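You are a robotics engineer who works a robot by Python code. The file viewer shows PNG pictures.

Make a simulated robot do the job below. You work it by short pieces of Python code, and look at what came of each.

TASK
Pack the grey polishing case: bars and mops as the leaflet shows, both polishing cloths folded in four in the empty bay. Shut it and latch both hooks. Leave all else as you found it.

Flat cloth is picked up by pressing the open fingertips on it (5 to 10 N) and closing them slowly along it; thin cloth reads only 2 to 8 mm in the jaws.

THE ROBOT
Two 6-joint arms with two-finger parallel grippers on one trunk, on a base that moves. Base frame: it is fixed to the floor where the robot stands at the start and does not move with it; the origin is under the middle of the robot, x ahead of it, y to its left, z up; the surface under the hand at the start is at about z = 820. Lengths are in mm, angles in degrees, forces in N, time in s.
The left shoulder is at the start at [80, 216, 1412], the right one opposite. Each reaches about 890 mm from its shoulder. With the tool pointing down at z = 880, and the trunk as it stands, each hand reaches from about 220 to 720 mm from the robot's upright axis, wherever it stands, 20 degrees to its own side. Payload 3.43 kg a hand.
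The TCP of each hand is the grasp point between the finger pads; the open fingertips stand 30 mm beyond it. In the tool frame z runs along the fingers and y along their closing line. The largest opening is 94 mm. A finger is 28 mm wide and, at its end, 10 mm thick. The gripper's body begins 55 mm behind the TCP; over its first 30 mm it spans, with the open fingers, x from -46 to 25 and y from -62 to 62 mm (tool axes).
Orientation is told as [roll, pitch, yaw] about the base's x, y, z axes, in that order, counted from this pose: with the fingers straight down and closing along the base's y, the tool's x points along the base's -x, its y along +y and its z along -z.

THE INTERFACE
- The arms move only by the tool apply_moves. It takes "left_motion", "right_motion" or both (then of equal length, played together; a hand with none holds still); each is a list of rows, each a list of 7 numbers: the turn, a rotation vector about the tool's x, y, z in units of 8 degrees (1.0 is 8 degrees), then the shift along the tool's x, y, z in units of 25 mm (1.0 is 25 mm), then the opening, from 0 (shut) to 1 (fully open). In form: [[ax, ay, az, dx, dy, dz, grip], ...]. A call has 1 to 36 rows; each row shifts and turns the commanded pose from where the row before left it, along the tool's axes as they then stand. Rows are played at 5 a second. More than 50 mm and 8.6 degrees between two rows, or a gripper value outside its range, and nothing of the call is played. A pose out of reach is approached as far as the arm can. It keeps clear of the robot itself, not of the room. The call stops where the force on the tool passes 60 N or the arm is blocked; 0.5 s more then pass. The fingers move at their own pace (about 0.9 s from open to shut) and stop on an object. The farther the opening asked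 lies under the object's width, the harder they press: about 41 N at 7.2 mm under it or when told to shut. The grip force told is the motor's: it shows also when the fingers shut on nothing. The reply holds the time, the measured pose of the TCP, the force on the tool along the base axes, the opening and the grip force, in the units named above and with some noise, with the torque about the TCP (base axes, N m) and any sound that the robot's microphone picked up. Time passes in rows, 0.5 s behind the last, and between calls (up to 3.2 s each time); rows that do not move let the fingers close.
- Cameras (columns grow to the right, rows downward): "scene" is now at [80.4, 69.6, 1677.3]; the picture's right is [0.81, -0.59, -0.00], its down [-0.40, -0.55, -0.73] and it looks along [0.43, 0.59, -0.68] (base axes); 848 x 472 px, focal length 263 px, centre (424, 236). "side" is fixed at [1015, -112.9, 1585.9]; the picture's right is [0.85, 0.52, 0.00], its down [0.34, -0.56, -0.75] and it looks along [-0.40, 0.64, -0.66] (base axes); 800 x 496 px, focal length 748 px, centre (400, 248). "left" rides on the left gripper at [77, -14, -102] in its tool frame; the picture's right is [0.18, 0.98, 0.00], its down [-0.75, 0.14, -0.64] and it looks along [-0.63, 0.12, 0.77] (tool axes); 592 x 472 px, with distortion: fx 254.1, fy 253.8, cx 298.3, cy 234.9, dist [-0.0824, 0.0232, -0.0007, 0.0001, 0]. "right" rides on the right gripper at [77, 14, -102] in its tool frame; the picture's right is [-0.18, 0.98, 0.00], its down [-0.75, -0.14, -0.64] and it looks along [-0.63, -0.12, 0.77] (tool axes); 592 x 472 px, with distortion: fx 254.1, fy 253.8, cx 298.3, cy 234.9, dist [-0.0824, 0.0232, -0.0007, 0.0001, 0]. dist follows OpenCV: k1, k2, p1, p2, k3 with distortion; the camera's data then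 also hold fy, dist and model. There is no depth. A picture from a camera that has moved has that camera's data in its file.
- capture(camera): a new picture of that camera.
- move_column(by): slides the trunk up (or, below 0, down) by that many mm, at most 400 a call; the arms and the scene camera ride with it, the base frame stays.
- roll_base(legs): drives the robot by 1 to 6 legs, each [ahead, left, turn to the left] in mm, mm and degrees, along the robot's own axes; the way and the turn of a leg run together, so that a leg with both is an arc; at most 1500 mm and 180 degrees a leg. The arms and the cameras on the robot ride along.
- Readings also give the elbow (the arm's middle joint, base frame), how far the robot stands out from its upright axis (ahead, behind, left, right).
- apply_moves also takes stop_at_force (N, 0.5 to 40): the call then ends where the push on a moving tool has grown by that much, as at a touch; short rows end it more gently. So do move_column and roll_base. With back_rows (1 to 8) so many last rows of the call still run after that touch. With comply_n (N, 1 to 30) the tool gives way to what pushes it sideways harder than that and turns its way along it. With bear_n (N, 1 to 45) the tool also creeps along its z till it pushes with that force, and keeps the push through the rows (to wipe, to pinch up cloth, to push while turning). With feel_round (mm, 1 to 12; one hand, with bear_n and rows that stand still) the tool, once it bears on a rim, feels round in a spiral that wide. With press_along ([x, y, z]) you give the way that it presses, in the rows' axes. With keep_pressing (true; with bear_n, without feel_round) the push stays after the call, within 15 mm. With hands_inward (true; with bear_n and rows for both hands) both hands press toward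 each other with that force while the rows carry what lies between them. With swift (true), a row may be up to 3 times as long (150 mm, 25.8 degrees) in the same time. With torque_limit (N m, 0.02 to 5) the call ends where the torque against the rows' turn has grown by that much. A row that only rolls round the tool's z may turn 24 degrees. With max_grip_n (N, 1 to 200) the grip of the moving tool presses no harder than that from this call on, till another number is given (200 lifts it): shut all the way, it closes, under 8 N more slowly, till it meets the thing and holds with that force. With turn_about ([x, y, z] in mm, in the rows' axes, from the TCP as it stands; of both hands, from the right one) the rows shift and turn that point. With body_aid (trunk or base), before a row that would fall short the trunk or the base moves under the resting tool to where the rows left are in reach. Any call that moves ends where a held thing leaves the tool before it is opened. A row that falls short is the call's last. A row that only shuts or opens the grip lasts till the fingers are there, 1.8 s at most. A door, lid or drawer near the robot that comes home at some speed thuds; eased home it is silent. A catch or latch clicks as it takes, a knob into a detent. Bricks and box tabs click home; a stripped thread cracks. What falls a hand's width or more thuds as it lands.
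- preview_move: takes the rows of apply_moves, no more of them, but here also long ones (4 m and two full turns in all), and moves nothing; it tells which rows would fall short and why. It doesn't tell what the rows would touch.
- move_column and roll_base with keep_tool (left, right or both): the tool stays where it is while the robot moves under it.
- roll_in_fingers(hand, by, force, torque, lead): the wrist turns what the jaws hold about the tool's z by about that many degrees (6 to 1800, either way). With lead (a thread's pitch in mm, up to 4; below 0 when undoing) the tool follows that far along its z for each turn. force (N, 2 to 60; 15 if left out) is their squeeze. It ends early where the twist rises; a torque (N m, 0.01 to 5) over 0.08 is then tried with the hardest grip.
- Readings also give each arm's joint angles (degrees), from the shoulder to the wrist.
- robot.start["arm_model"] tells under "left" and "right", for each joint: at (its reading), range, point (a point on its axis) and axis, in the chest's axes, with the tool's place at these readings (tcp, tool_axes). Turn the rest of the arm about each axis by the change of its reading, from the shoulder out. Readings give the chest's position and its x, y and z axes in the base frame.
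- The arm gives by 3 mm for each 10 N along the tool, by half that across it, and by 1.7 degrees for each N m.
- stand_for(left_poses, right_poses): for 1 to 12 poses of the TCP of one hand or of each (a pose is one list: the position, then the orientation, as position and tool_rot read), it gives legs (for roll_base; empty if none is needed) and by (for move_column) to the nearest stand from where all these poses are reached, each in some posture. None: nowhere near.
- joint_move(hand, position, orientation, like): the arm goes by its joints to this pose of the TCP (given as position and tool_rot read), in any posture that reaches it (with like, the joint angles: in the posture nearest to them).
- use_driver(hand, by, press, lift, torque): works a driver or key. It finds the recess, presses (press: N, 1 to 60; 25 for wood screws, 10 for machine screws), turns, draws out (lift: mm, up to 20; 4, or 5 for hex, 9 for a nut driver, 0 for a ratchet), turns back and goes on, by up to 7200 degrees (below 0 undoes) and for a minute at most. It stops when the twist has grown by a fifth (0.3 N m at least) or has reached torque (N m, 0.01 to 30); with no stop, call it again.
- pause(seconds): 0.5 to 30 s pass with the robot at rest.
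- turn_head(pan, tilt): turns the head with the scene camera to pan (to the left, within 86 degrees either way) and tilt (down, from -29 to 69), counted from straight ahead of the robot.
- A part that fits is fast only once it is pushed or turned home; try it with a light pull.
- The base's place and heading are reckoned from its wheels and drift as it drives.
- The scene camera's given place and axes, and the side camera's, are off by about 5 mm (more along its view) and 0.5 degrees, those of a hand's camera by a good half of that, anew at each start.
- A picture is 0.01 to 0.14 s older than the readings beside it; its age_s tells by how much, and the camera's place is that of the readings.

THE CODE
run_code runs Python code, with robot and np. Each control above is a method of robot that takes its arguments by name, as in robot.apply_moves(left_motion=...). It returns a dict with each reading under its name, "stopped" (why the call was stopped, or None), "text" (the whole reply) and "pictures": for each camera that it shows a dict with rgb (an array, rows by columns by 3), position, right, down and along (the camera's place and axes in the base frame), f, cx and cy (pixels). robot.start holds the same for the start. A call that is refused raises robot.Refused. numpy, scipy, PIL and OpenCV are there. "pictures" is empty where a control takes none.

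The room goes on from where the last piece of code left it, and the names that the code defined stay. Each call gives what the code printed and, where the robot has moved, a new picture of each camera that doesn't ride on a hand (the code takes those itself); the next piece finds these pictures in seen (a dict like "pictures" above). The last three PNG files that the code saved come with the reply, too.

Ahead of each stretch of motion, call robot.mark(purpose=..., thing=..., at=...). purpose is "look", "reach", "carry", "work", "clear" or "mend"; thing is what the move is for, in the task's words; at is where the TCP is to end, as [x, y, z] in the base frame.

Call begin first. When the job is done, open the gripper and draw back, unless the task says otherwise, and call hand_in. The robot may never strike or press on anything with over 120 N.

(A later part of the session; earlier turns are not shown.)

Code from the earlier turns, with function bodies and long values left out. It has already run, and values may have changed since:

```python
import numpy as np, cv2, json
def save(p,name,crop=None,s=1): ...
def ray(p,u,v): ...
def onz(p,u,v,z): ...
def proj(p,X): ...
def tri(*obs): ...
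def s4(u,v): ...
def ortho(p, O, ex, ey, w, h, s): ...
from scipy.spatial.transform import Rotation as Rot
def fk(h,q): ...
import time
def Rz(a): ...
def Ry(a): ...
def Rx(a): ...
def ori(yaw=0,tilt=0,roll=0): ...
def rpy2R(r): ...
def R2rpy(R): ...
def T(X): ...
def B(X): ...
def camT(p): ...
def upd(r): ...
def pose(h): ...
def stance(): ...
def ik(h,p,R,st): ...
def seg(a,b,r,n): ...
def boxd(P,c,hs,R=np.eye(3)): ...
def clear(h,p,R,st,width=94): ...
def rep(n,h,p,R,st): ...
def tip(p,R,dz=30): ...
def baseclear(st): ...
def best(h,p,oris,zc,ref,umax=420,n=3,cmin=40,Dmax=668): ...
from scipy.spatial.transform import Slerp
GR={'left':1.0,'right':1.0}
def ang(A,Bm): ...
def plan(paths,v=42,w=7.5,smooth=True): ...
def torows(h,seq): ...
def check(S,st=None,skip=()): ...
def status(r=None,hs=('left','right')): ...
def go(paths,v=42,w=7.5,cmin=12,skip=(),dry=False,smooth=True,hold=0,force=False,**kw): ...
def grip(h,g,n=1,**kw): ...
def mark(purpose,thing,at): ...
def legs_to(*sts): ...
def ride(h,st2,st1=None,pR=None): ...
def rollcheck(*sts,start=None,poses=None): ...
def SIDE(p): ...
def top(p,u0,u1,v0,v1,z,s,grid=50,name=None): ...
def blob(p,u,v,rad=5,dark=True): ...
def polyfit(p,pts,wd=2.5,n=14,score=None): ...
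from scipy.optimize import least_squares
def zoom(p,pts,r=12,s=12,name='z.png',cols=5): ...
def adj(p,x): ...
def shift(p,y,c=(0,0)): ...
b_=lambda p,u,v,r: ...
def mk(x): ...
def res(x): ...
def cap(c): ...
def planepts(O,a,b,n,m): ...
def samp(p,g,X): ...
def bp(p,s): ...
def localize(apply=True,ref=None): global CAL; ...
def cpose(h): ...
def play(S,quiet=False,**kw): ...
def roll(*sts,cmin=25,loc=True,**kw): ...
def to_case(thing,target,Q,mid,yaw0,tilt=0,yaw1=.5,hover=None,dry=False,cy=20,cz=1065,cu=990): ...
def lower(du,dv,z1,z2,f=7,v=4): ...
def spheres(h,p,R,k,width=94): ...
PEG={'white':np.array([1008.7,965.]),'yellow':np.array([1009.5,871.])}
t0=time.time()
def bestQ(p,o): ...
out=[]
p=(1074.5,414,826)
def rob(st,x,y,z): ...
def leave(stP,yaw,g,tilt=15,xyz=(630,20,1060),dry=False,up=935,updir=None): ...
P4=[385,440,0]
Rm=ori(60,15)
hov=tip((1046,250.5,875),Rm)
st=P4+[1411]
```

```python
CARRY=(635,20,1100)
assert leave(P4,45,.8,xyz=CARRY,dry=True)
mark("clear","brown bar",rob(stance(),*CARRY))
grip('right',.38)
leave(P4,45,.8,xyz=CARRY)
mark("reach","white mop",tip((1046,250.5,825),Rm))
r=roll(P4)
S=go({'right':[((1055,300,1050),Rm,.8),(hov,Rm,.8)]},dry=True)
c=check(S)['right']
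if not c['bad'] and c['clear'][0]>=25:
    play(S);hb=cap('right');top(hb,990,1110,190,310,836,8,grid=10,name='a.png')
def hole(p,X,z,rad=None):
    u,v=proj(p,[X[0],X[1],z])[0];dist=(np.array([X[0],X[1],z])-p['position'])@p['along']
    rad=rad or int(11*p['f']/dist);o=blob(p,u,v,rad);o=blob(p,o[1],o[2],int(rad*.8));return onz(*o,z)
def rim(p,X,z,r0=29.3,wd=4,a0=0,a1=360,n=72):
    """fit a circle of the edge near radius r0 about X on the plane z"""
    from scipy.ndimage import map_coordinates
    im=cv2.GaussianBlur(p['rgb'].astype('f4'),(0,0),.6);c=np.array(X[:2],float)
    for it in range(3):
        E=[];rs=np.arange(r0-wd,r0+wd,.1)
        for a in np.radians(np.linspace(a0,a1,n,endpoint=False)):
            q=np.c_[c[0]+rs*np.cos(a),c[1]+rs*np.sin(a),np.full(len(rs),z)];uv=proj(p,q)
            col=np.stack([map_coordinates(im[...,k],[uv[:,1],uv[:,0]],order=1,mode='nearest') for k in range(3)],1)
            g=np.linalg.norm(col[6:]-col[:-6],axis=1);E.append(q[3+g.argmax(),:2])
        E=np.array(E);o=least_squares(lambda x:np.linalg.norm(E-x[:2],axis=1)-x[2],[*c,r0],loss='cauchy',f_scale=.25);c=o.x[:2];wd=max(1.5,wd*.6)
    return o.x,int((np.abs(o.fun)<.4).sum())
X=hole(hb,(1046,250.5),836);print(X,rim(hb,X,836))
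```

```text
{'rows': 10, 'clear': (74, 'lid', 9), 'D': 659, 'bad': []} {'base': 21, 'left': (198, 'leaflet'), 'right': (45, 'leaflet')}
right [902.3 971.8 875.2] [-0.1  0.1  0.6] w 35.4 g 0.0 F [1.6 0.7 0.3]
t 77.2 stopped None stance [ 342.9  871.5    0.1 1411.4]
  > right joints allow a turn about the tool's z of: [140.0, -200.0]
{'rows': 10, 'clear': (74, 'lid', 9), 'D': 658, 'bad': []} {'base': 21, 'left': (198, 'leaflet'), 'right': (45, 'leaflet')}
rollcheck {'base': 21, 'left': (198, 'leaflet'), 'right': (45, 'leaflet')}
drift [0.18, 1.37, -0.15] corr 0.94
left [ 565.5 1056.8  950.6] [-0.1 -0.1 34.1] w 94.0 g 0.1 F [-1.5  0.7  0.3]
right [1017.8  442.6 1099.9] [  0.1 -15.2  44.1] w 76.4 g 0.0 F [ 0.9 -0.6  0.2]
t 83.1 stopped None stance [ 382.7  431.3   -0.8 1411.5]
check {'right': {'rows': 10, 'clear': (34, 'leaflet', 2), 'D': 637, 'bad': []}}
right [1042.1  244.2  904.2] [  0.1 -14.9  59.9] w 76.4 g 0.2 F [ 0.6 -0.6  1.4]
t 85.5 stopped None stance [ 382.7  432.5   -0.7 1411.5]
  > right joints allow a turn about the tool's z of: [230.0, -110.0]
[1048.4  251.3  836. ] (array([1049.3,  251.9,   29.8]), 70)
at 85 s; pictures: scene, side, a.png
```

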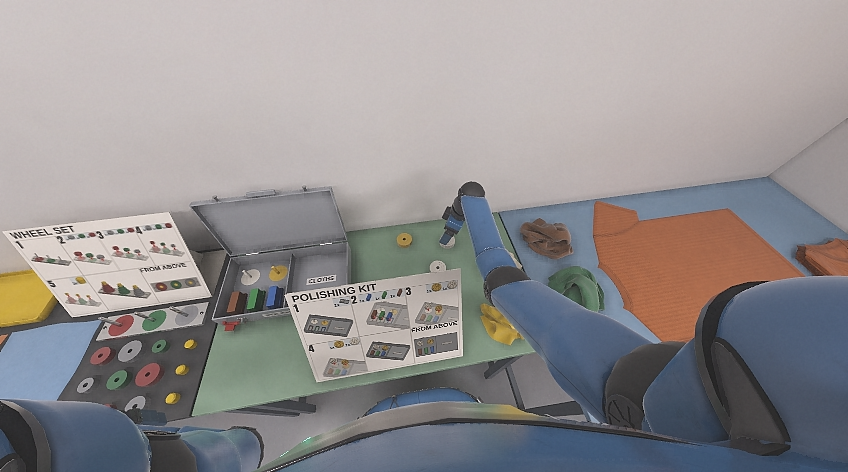

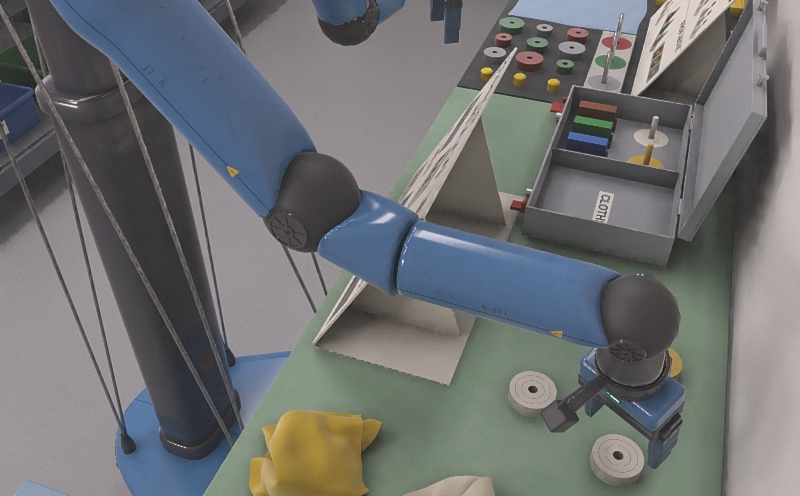

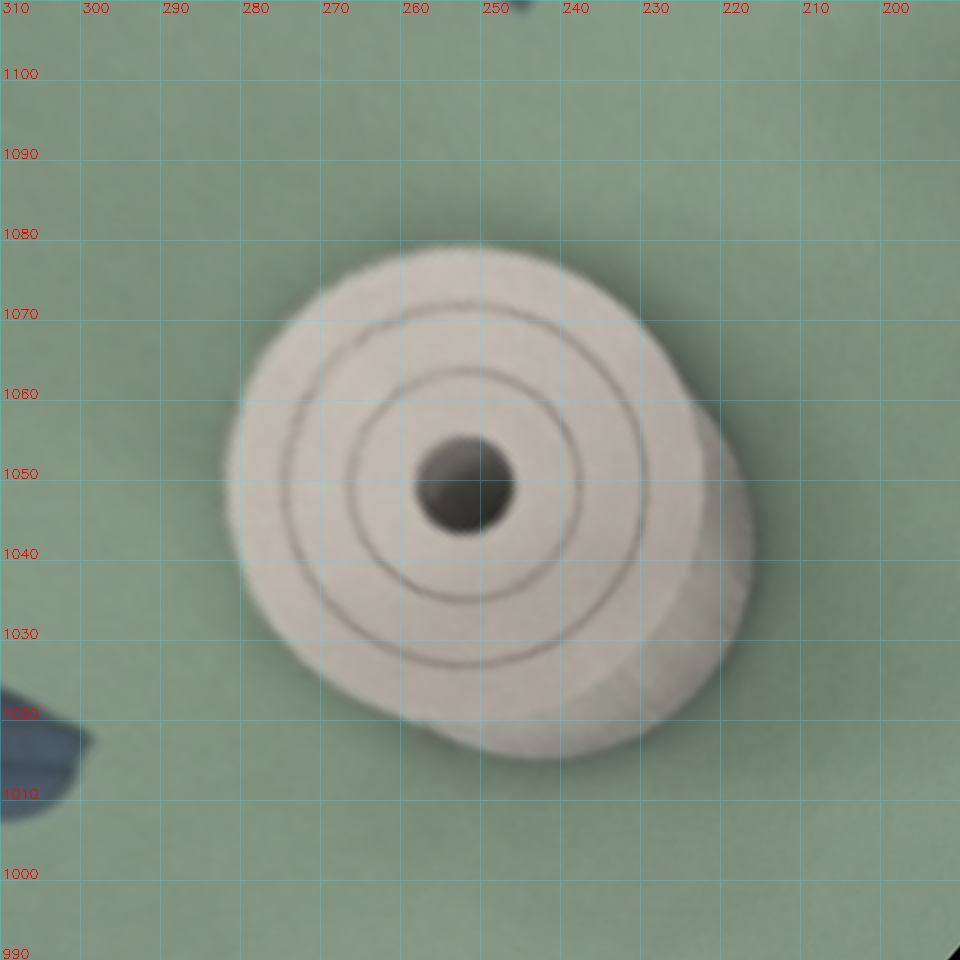

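```python
ZM=838.5
def pickmop(X,Rm):
    c,_=cpose('right');p,_=pose('right');o=c-p;o[2]=0
    t=tip((X[0],X[1],826),Rm)+o+Rm[:,2]*[1,1,0]*3.5
    go({'right':[(t,Rm,.78)]},v=20,quiet=True)
    grip('right',0,max_grip_n=20)
    h=cap('right');Xh=hole(h,X,ZM);c,n=rim(h,Xh,ZM,r0=6,wd=2,n=36);print(Xh,c,n,rim(h,Xh,ZM))
    p,R=pose('right');H=R.T@(np.array([c[0],c[1],ZM])-p);print('hole in tool',H)
    return h,H
x,n=rim(hb,hole(hb,(1048,251),ZM),ZM);print(x,n)
hm,HT=pickmop(x,Rm);top(hm,990,1110,190,310,ZM,8,grid=10,name='a.png');
```

```text
[1048.1  250.4   29.3] 70
right [1044.9  244.8  855.1] [  0.2 -14.8  59.9] w 56.4 g 19.3 F [0.4 0.4 0.6]
t 88.4 stopped None stance [ 382.8  432.4   -0.7 1411.5]
  > right joints allow a turn about the tool's z of: [230.0, -100.0]
[1047.4  250.1  838.5] [1048.8  250.6    6.1] 36 (array([1048.7,  250.6,   29.4]), 52)
hole in tool [-2.5 -0.5 17.8]
at 88 s; pictures: scene, side, a.png
```

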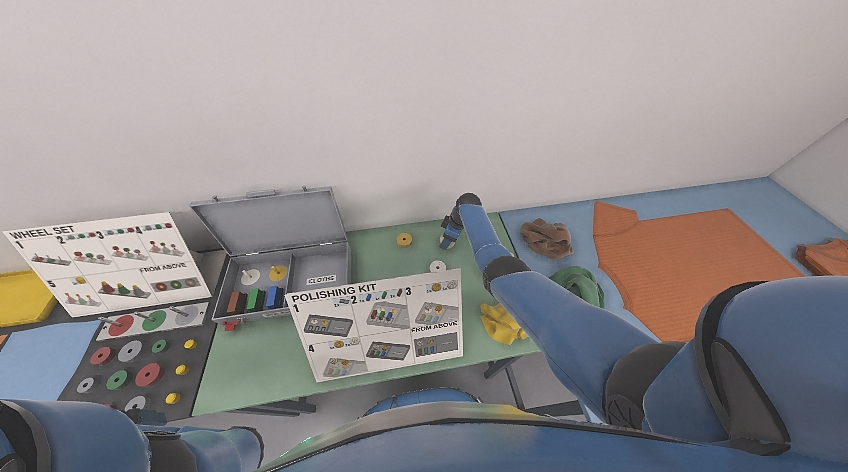

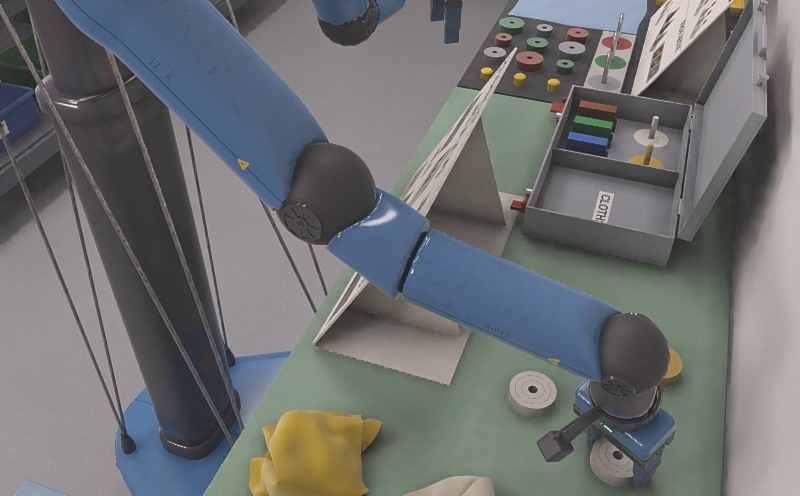

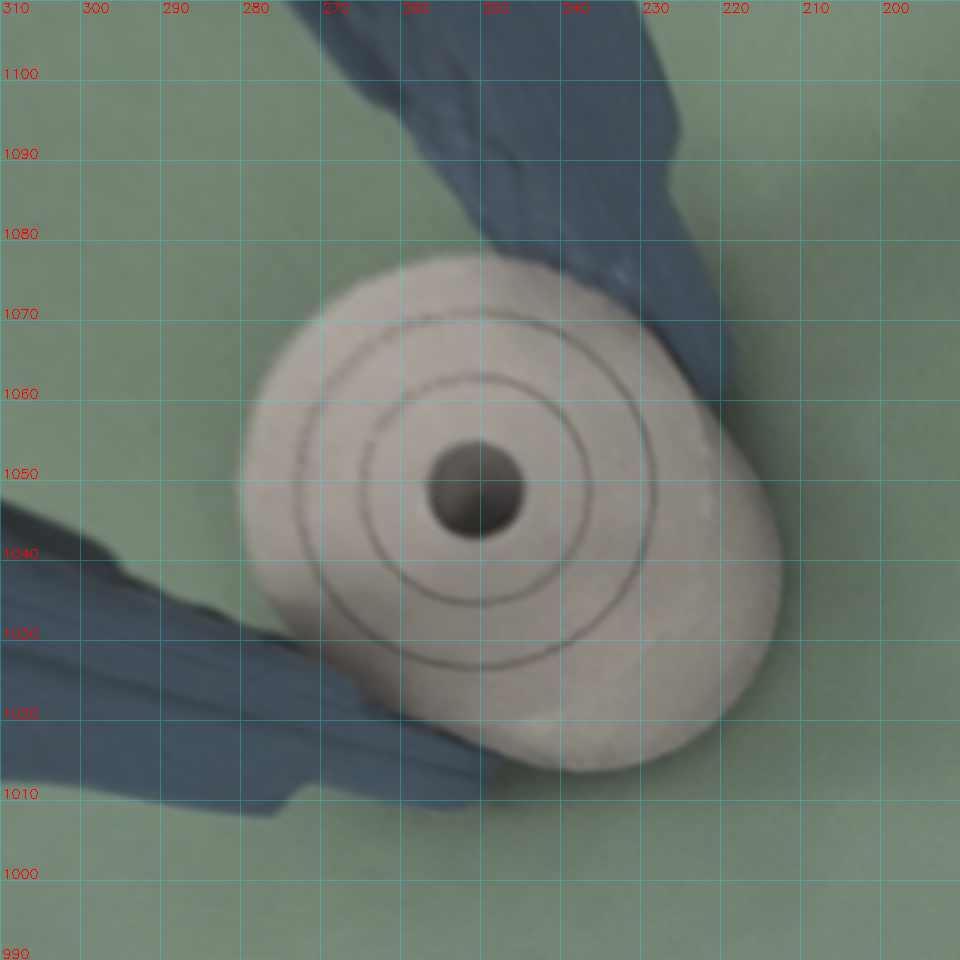

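```python
Rp=ori(0.5,15)
def over(peg,zb,R=None):  # TCP for the mop's underside at height zb over the point
    R=Rp if R is None else R
    return np.array([peg[0],peg[1],zb+18.5])-R@HT
def to_case(thing,target,Q,mids,yaw1,tilt=15,dry=False,xyz=(615,10,1100),up=45,cmin=25):
    c,R=cpose('right');st=stance();pc=rob(st,*xyz);Rc=ori(yaw1-Q[2]+st[2],tilt)
    sl=Slerp([0,1],Rot.from_matrix([R,Rc]));n=len(mids)+1
    S=plan({'right':[(c+[0,0,up],R,0)]+[(m,sl((i+1)/n).as_matrix(),0) for i,m in enumerate(mids)]+[(pc,Rc,0)]})
    ck=check(S)['right'];rc=rollcheck(Q,poses={'right':(pc,Rc)});print(ck,rc)
    ok=not ck['bad'] and ck['clear'][0]>=cmin and rc['right'][0]>=30 and rc['base']>=5
    if dry: return ok
    assert ok;mark("carry",thing,target);play(S,quiet=True);roll(Q)
for Q4 in ([390,770,20],[380,790,15],[370,800,20]):
    rep('w','right',over(PEG['white'],828),Rp,Q4+[1411])
    print(Q4,to_case("white mop",over(PEG['white'],828),Q4,[(1055,290,1060)],12,dry=True,xyz=(630,20,1100)))
```

```text
w right ok D654 [-22.  36.   0.  47. -10. -71.  44.] [('leaflet', 42), ('lid', 46)]
{'rows': 13, 'clear': (28, 'leaflet', 7), 'D': 659, 'bad': []} {'base': 38, 'left': (194, 'leaflet'), 'right': (44, 'leaflet')}
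[390, 770, 20] True
w right ok D666 [-25.  40.   0.  39. -10. -68.  42.] [('lid', 46), ('leaflet2', 50)]
{'rows': 12, 'clear': (28, 'leaflet', 7), 'D': 659, 'bad': []} {'base': 31, 'left': (194, 'leaflet'), 'right': (45, 'leaflet')}
[380, 790, 15] True
w right ok D651 [-18.  35.   0.  49. -10. -72.  40.] [('lid', 46), ('leaflet2', 50)]
{'rows': 13, 'clear': (28, 'leaflet', 7), 'D': 659, 'bad': []} {'base': 46, 'left': (194, 'leaflet'), 'right': (47, 'leaflet')}
[370, 800, 20] True
at 88 s; pictures: none, as the robot has not moved
```

```python
Q4=[385,780,20]
to_case("white mop",over(PEG['white'],828),Q4,[(1060,290,1070)],12,xyz=(630,20,1100))
hA=cap('right')
S=go({'right':[(over(PEG['white'],930),Rp,0)]},v=36,dry=True)
if check(S)['right']['clear'][0]>=25:
    play(S);hB=cap('right');top(hB,940,1060,905,1025,868,8,grid=10,name='a.png');save(hB,'b.png',None,2);save(hA,'c.png',None,2)
```

```text
{'rows': 13, 'clear': (32, 'leaflet', 8), 'D': 659, 'bad': []} {'base': 39, 'left': (194, 'leaflet'), 'right': (46, 'leaflet')}
rollcheck {'base': 39, 'left': (194, 'leaflet'), 'right': (46, 'leaflet')}
drift [-0.67, 0.04, -0.56] corr 0.60
left [ 325.9 1430.1  949.7] [-0.1 -0.1 55.4] w 94.0 g 0.1 F [-0.1 -1.7  2.7]
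right [ 966.1 1023.4 1099.9] [ -0.1 -14.9  12.6] w 56.4 g 19.5 F [ 0.7 -0.8 -0.3]
t 94.4 stopped None stance [ 384.1  781.6   20.7 1411.4]
check {'right': {'rows': 7, 'clear': (45, 'leaflet', 6), 'D': 600, 'bad': []}}
right [1001.9  964.8  965. ] [ -0.1 -15.3   0.5] w 56.4 g 19.4 F [0.9 0.5 0.4]
t 96.1 stopped None stance [ 384.2  780.8   20.7 1411.5]
  > right joints allow a turn about the tool's z of: [130.0, -210.0]
at 96 s; pictures: scene, side, a.png, b.png, c.png
```

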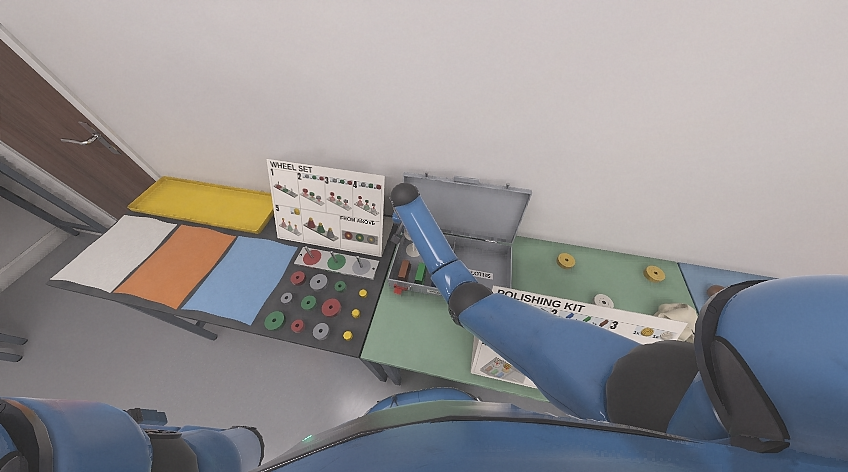

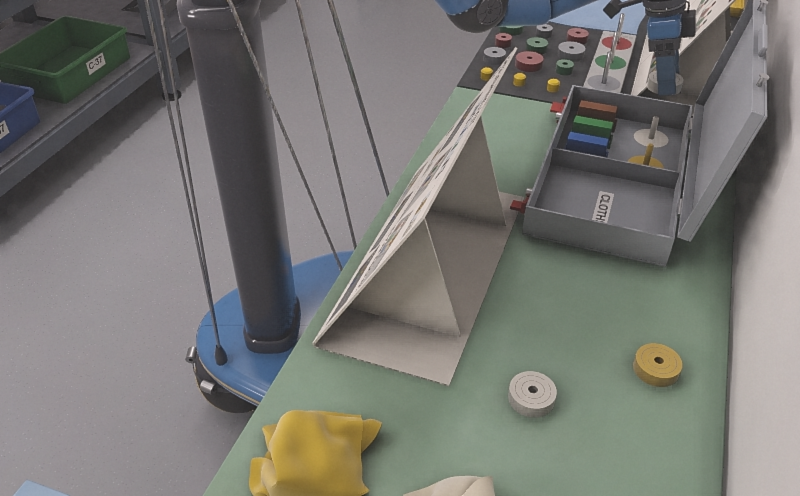

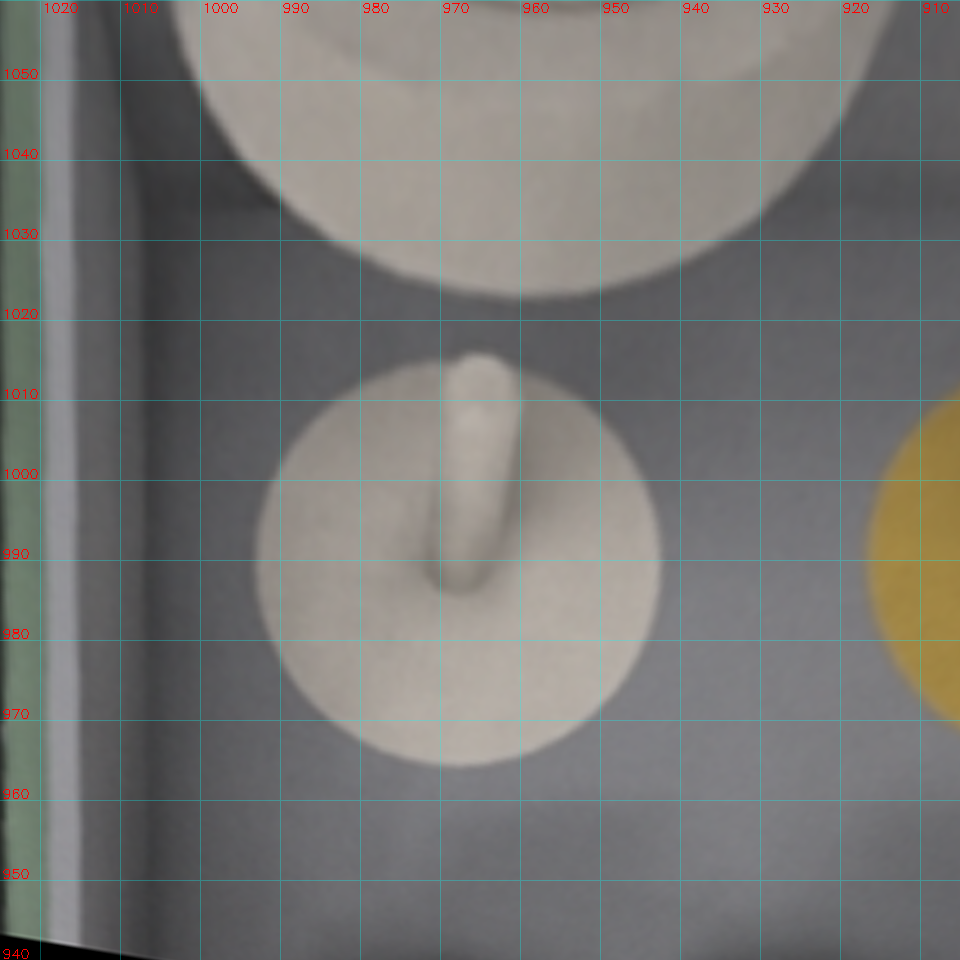

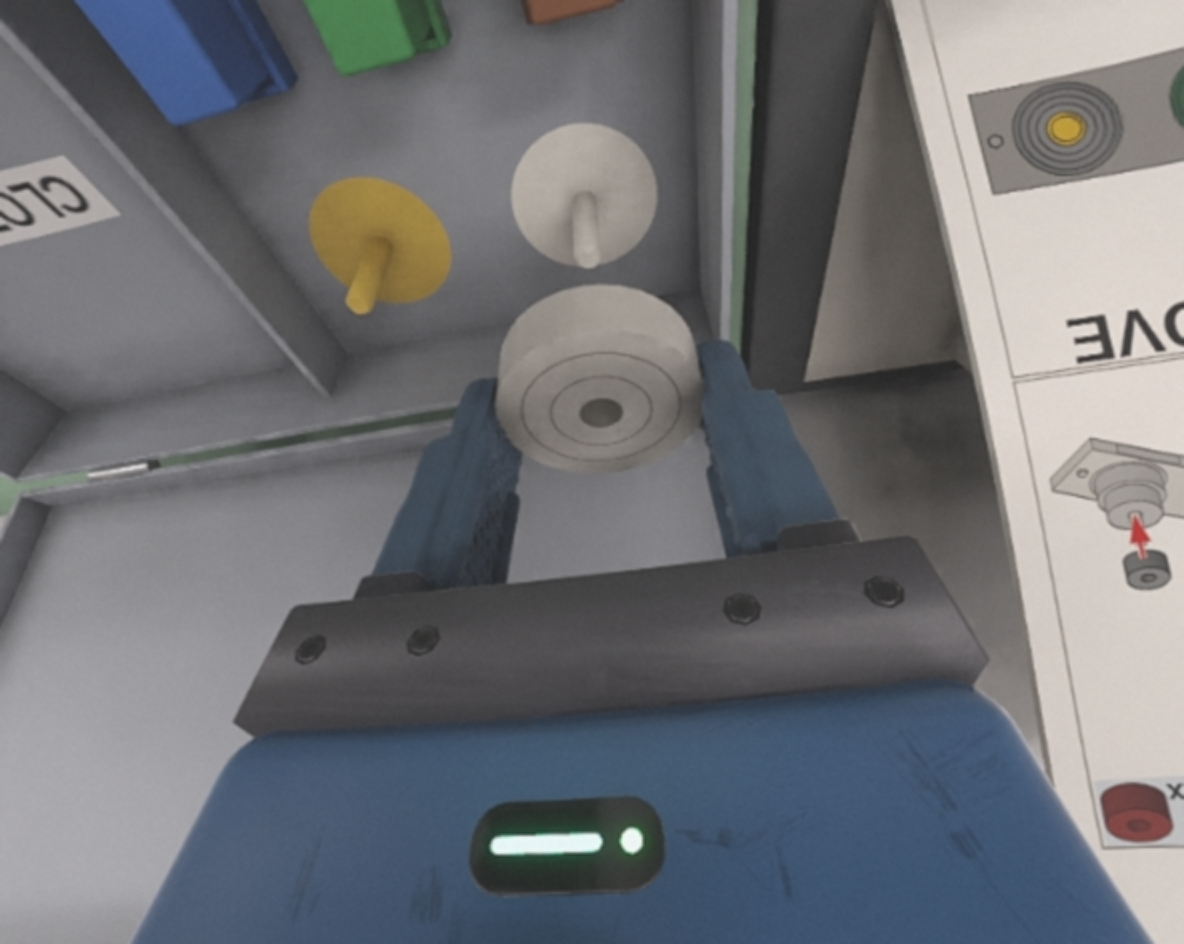

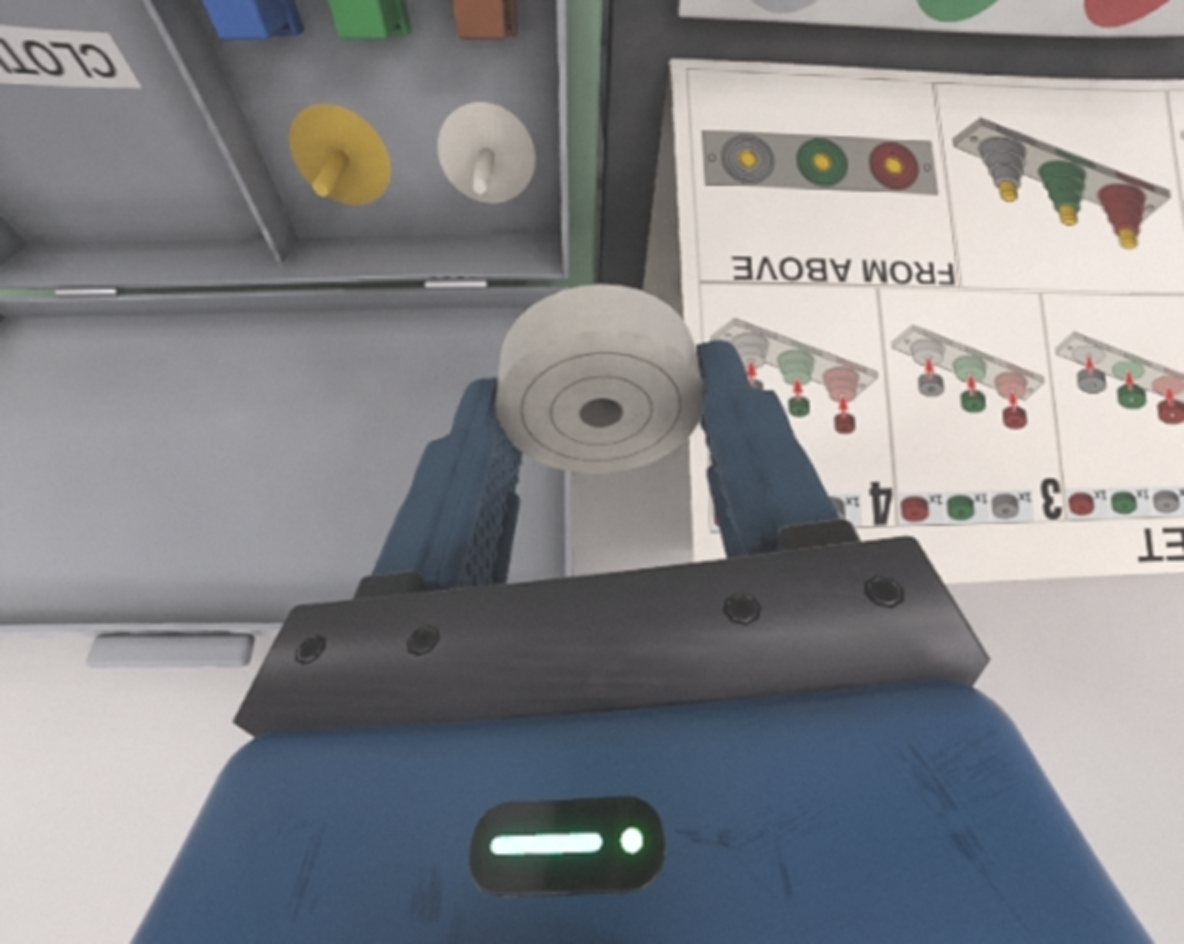

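```python
for z in (825,827):
  for n,h in dict(A=hA,B=hB).items():
    print(z,n,[np.round(rim(h,PEG[k],z,r0=31,wd=5)[0],2).tolist() for k in PEG])
p,R=pose('right');Xh=p+R@HT;print(Xh,rim(hB,Xh,Xh[2],r0=6,wd=2,n=36),rim(hB,Xh,Xh[2]-18.5,a0=120,a1=240,wd=2.5))
top(hB,990,1070,925,1005,Xh[2],8,grid=10,name='a.png');
```

```text
825 A [[1010.53, 966.15, 31.27], [1011.17, 871.58, 31.04]]
825 B [[1011.12, 965.0, 31.44], [1011.74, 869.99, 31.25]]
827 A [[1009.72, 966.42, 31.09], [1010.34, 872.41, 30.87]]
827 B [[1010.11, 965.14, 31.16], [1010.75, 870.98, 30.97]]
[1009.1  964.3  948.5] (array([1009.7,  966. ,    6.2]), 36) (array([1009.7,  966.1,   29.3]), 72)
at 96 s; pictures: a.png
```

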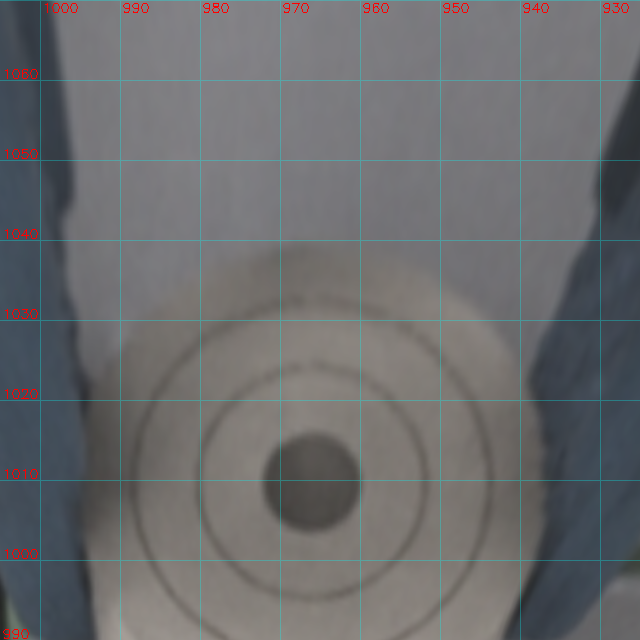

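```python
def onpeg(d,zend=824):
    c,R=cpose('right');dz=c[2]-930
    go({'right':[((c[0]+d[0],c[1]+d[1],dz+876),R,0)]},v=20,quiet=True)
    return go({'right':[((c[0]+d[0],c[1]+d[1],dz+zend),R,0)]},v=5,stop_at_force=6)
r=onpeg((-.1,-.8))
p,R=pose('right');print('underside at',(p+R@HT)[2]-18.5)
h_=cap('right');save(h_,'a.png',(150,80,450,300),4)
```

```text
right [1002.1  964.1  861. ] [ -0.  -15.2   0.5] w 56.4 g 19.3 F [ 2.1 -1.8  3.7]
t 100.4 stopped None stance [ 383.6  780.    20.7 1411.5]
  > right joints allow a turn about the tool's z of: [130.0, -210.0]
underside at 825.9510237873778
at 100 s; pictures: scene, side, a.png
```

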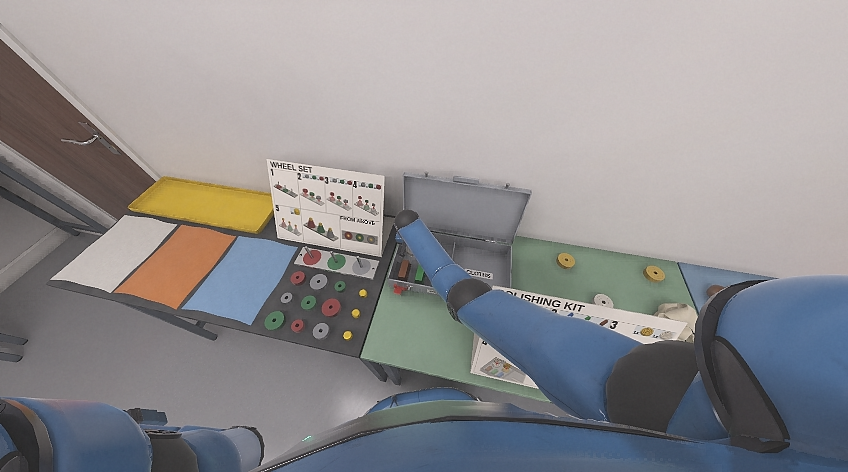

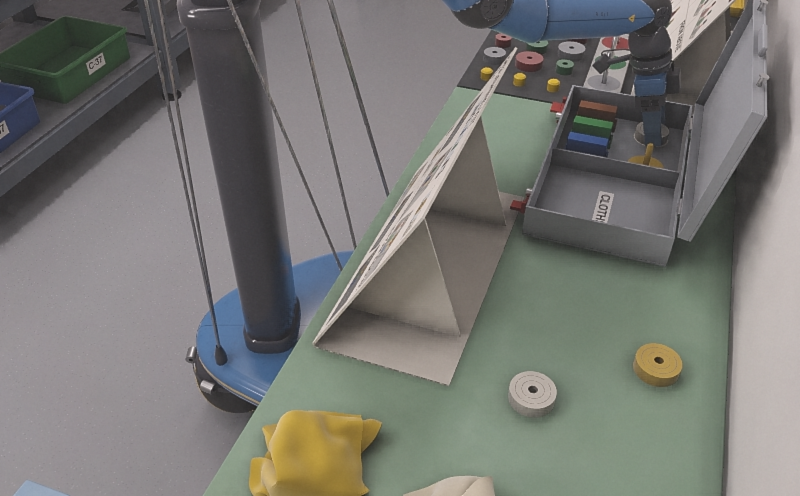

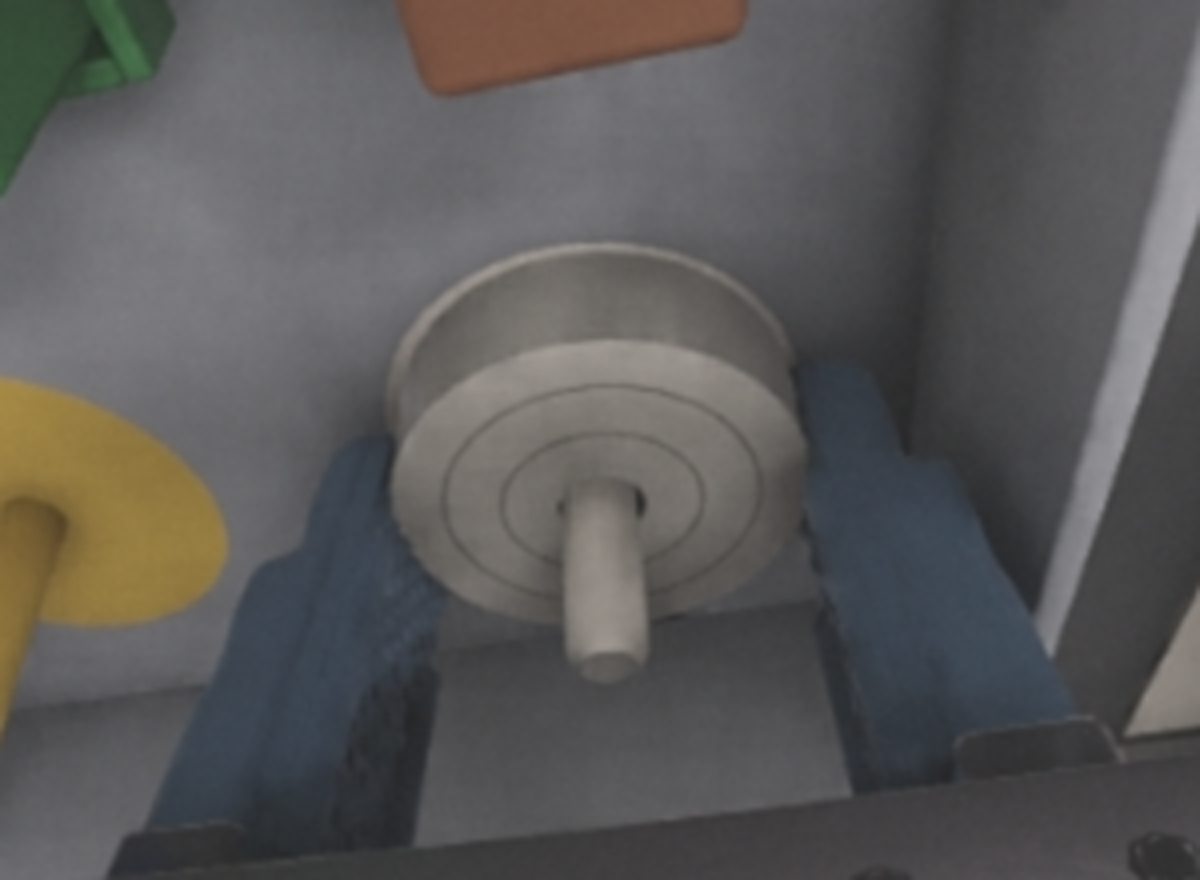

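```python
PEG={'white':np.array([1009.6,965.2]),'yellow':np.array([1010.3,871.3])}
P5=[405,490,0];Rm=ori(0,15);Y2=(1087.5,112)
rep('y2','right',tip((*Y2,826),Rm),Rm,P5+[1411])
CARRY=(620,10,1100)
assert leave(P5,20.7,.8,xyz=CARRY,dry=True)
mark("clear","white mop",rob(stance(),*CARRY))
grip('right',.68)
leave(P5,20.7,.8,xyz=CARRY)
mark("reach","yellow mop",tip((*Y2,826),Rm))
r=roll(P5)
hov=tip((*Y2,875),Rm)
S=go({'right':[((1090,290,1075),Rm,.8),((1082,140,970),Rm,.8),(hov,Rm,.8)]},dry=True)
c=check(S)['right']
if not c['bad'] and c['clear'][0]>=25:
    play(S);hb=cap('right');top(hb,1030,1150,50,170,ZM,8,grid=10,name='a.png');x,n=rim(hb,hole(hb,Y2,ZM),ZM);print(x,n)
```

```text
y2 right ok D670 [ 17.  41.   0.  36.   5. -63. -18.] [('wall', 59), ('leaflet', 70)]
{'rows': 8, 'clear': (43, 'lid', 1), 'D': 647, 'bad': []} {'base': 42, 'left': (198, 'leaflet'), 'right': (36, 'leaflet')}
right [1002.2  964.3  858.7] [  0.  -15.1   0.6] w 64.4 g 0.1 F [ 2.3 -1.8  0.2]
t 101.2 stopped None stance [ 384.8  781.    20.7 1411.4]
  > right joints allow a turn about the tool's z of: [130.0, -210.0]
{'rows': 8, 'clear': (43, 'lid', 1), 'D': 645, 'bad': []} {'base': 40, 'left': (198, 'leaflet'), 'right': (35, 'leaflet')}
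rollcheck {'base': 41, 'left': (198, 'leaflet'), 'right': (35, 'leaflet')}
drift [-0.48, -0.36, 0.26] corr 0.90
left [ 579.3 1120.6  950.7] [-0.1 -0.1 34.6] w 94.0 g 0.0 F [ 0.1 -0.   2.4]
right [1022.8  500.  1100.3] [  0.1 -14.8  -0.4] w 75.4 g 0.0 F [ 2.2 -0.7 -0.9]
t 105.9 stopped None stance [ 402.1  493.4   -0.2 1411.5]
check {'right': {'rows': 14, 'clear': (25, 'leaflet', 6), 'D': 649, 'bad': []}}
right [1080.7  112.7  903.7] [  0.2 -15.2   0.2] w 75.4 g 0.1 F [1.4 1.4 0.5]
t 109.1 stopped None stance [ 402.4  494.4   -0.2 1411.5]
  > right joints allow a turn about the tool's z of: [190.0, -150.0]
[1092.   109.3   29.2] 69
at 109 s; pictures: scene, side, a.png
```

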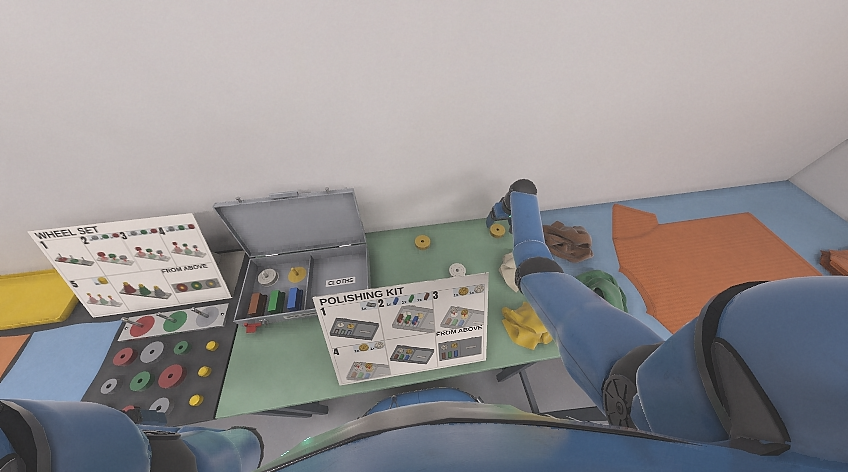

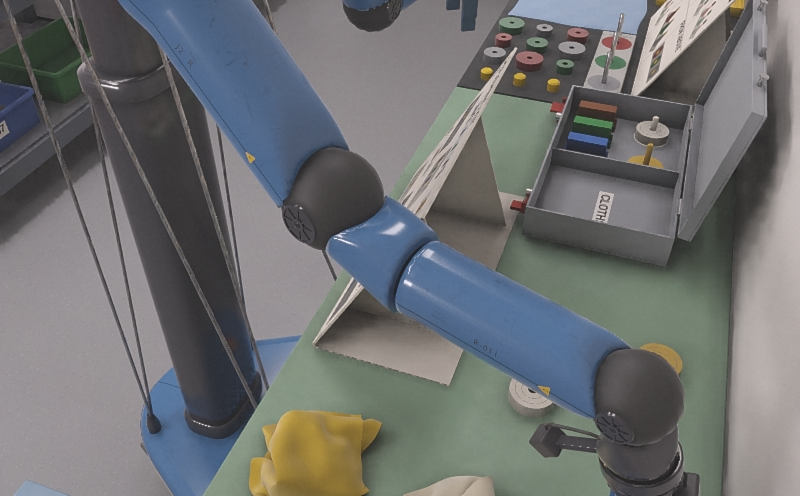

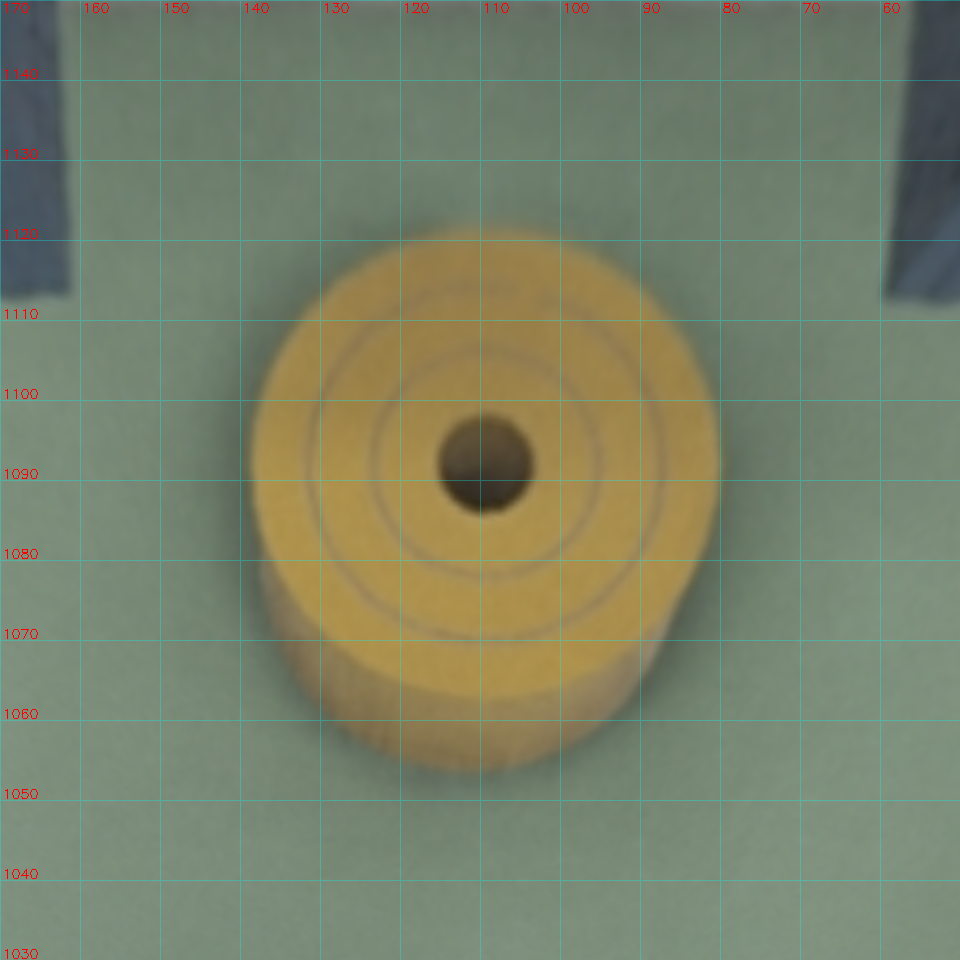

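```python
hm,HT=pickmop(np.array([1089.5,109.3]),Rm)
Q5=[358,865,5]
rep('y','right',over(PEG['yellow'],828),Rp,Q5+[1411])
mids=[(1085,150,990),(1095,290,1085)]
if to_case("yellow mop",over(PEG['yellow'],828),Q5,mids,.5,xyz=(630,10,1100),dry=True):
    to_case("yellow mop",over(PEG['yellow'],828),Q5,mids,.5,xyz=(630,10,1100))
    S=go({'right':[(over(PEG['yellow'],930),Rp,0)]},v=36,dry=True)
    if check(S)['right']['clear'][0]>=25:
        play(S);hB=cap('right');save(hB,'a.png',(150,30,450,300),3)
        def pegoff(h,k,z=828,r0=31):
            c,n=rim(h,PEG[k],z,r0=r0,wd=5);p,R=pose('right');Xh=p+R@HT
            a,m=rim(h,Xh,Xh[2],r0=6,wd=2.5,n=36);b,l=rim(h,a,Xh[2]-18.5,a0=120,a1=240,wd=2.5)
            print('peg',c,n,'hole',a,m,'underside',b,l);return c[:2]-a[:2]
        d=pegoff(hB,'yellow');print(d)
```

```text
right [1082.6  109.3  855.3] [  0.  -15.2   0.3] w 53.0 g 18.8 F [-0.6 -0.7  0.5]
t 112.4 stopped None stance [ 402.3  494.5   -0.2 1411.5]
  > right joints allow a turn about the tool's z of: [190.0, -150.0]
[1091.4  109.9  838.5] [1092.3  110.5    5.9] 32 (array([1092.2,  109.2,   29.1]), 39)
hole in tool [-5.   1.2 18.8]
y right ok D640 [-18.  32.   0.  54.  -6. -72.  24.] [('leaflet', 33), ('lid', 48)]
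{'rows': 15, 'clear': (29, 'leaflet', 7), 'D': 671, 'bad': []} {'base': 16, 'left': (201, 'leaflet'), 'right': (41, 'leaflet')}
{'rows': 15, 'clear': (29, 'leaflet', 7), 'D': 671, 'bad': []} {'base': 16, 'left': (201, 'leaflet'), 'right': (41, 'leaflet')}
rollcheck {'base': 16, 'left': (201, 'leaflet'), 'right': (41, 'leaflet')}
drift [1.6, -3.52, -0.13] corr 0.72
left [ 494.2 1463.9  950.1] [-0.1 -0.1 38.8] w 94.0 g 0.0 F [-0.3 -0.8  2. ]
right [ 991.7  881.3 1099.5] [ -0.1 -15.3  -0.5] w 52.9 g 18.2 F [ 0.6 -0.  -1.5]
t 123.4 stopped stopped in leg 1: the robot was blocked (the scanner: something stands in the base's way); the commanded pose is now the measured one stance [ 364.5  825.6    4.1 1411.5]
  > stops so far: 1
  > stopped in leg 1: the robot was blocked (the scanner: something stands in the base's way); the commanded pose is now the measured one
check {'right': {'rows': 6, 'clear': (28, 'leaflet', 5), 'D': 604, 'bad': []}}
right [1000.4  869.9  965.6] [  0.2 -15.    0.4] w 52.9 g 17.7 F [ 1.4  1.2 -0.7]
t 125.1 stopped None stance [ 364.4  825.5    4.1 1411.5]
  > right joints allow a turn about the tool's z of: [140.0, -190.0]
  > stops so far: 1
peg [1009.2  870.    30.9] 66 hole [1010.1  871.1    5.9] 35 underside [1008.4  871.6   27.3] 68
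[-0.9 -1.1]
at 125 s; pictures: scene, side, a.png
```

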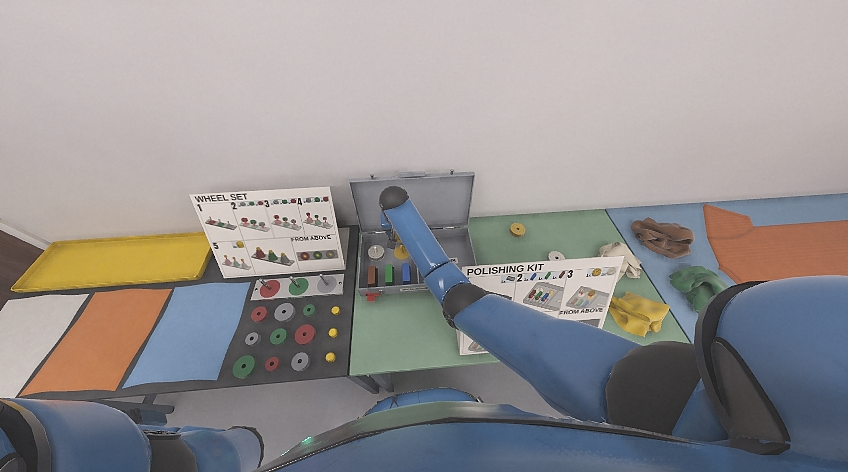

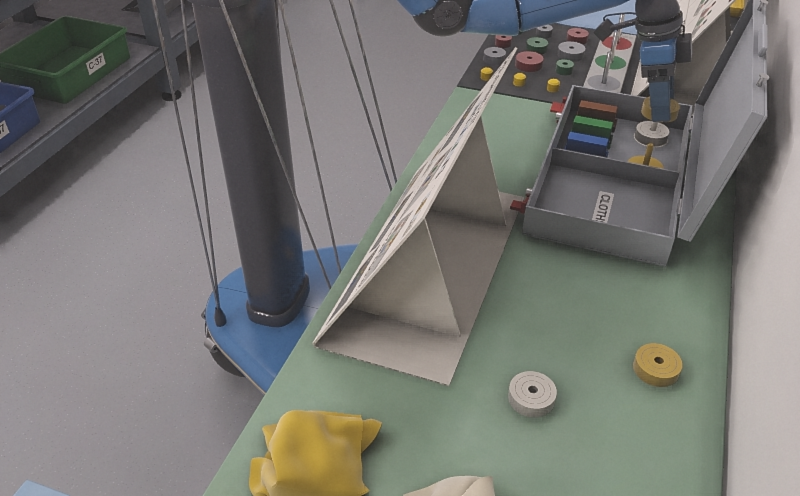

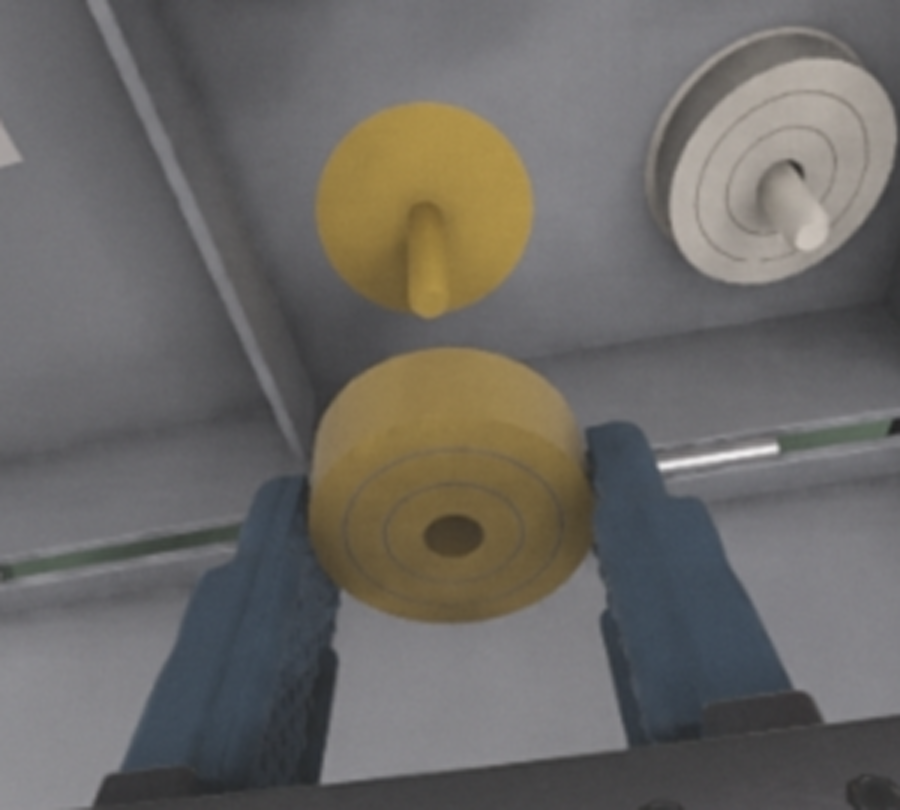

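```python
p,R=pose('right');Xh=p+R@HT
a=top(hB,970,1050,830,910,Xh[2],8,grid=10);b=top(hB,970,1050,830,910,Xh[2]-18.5,8,grid=10)
save(np.hstack([a,b]),'a.png')
f=lambda h:cv2.resize(h['rgb'][130:250,225:375],None,fx=5,fy=5,interpolation=cv2.INTER_CUBIC)
save(np.hstack([f(hm),f(hB)]),'b.png')
rep('y','right',over(PEG['yellow'],826),Rp,stance())
```

```text
y right ok D653 [-23.  35.   0.  47.  -7. -69.  29.] [('leaflet', 21), ('lid', 48)]
at 125 s; pictures: a.png, b.png
```

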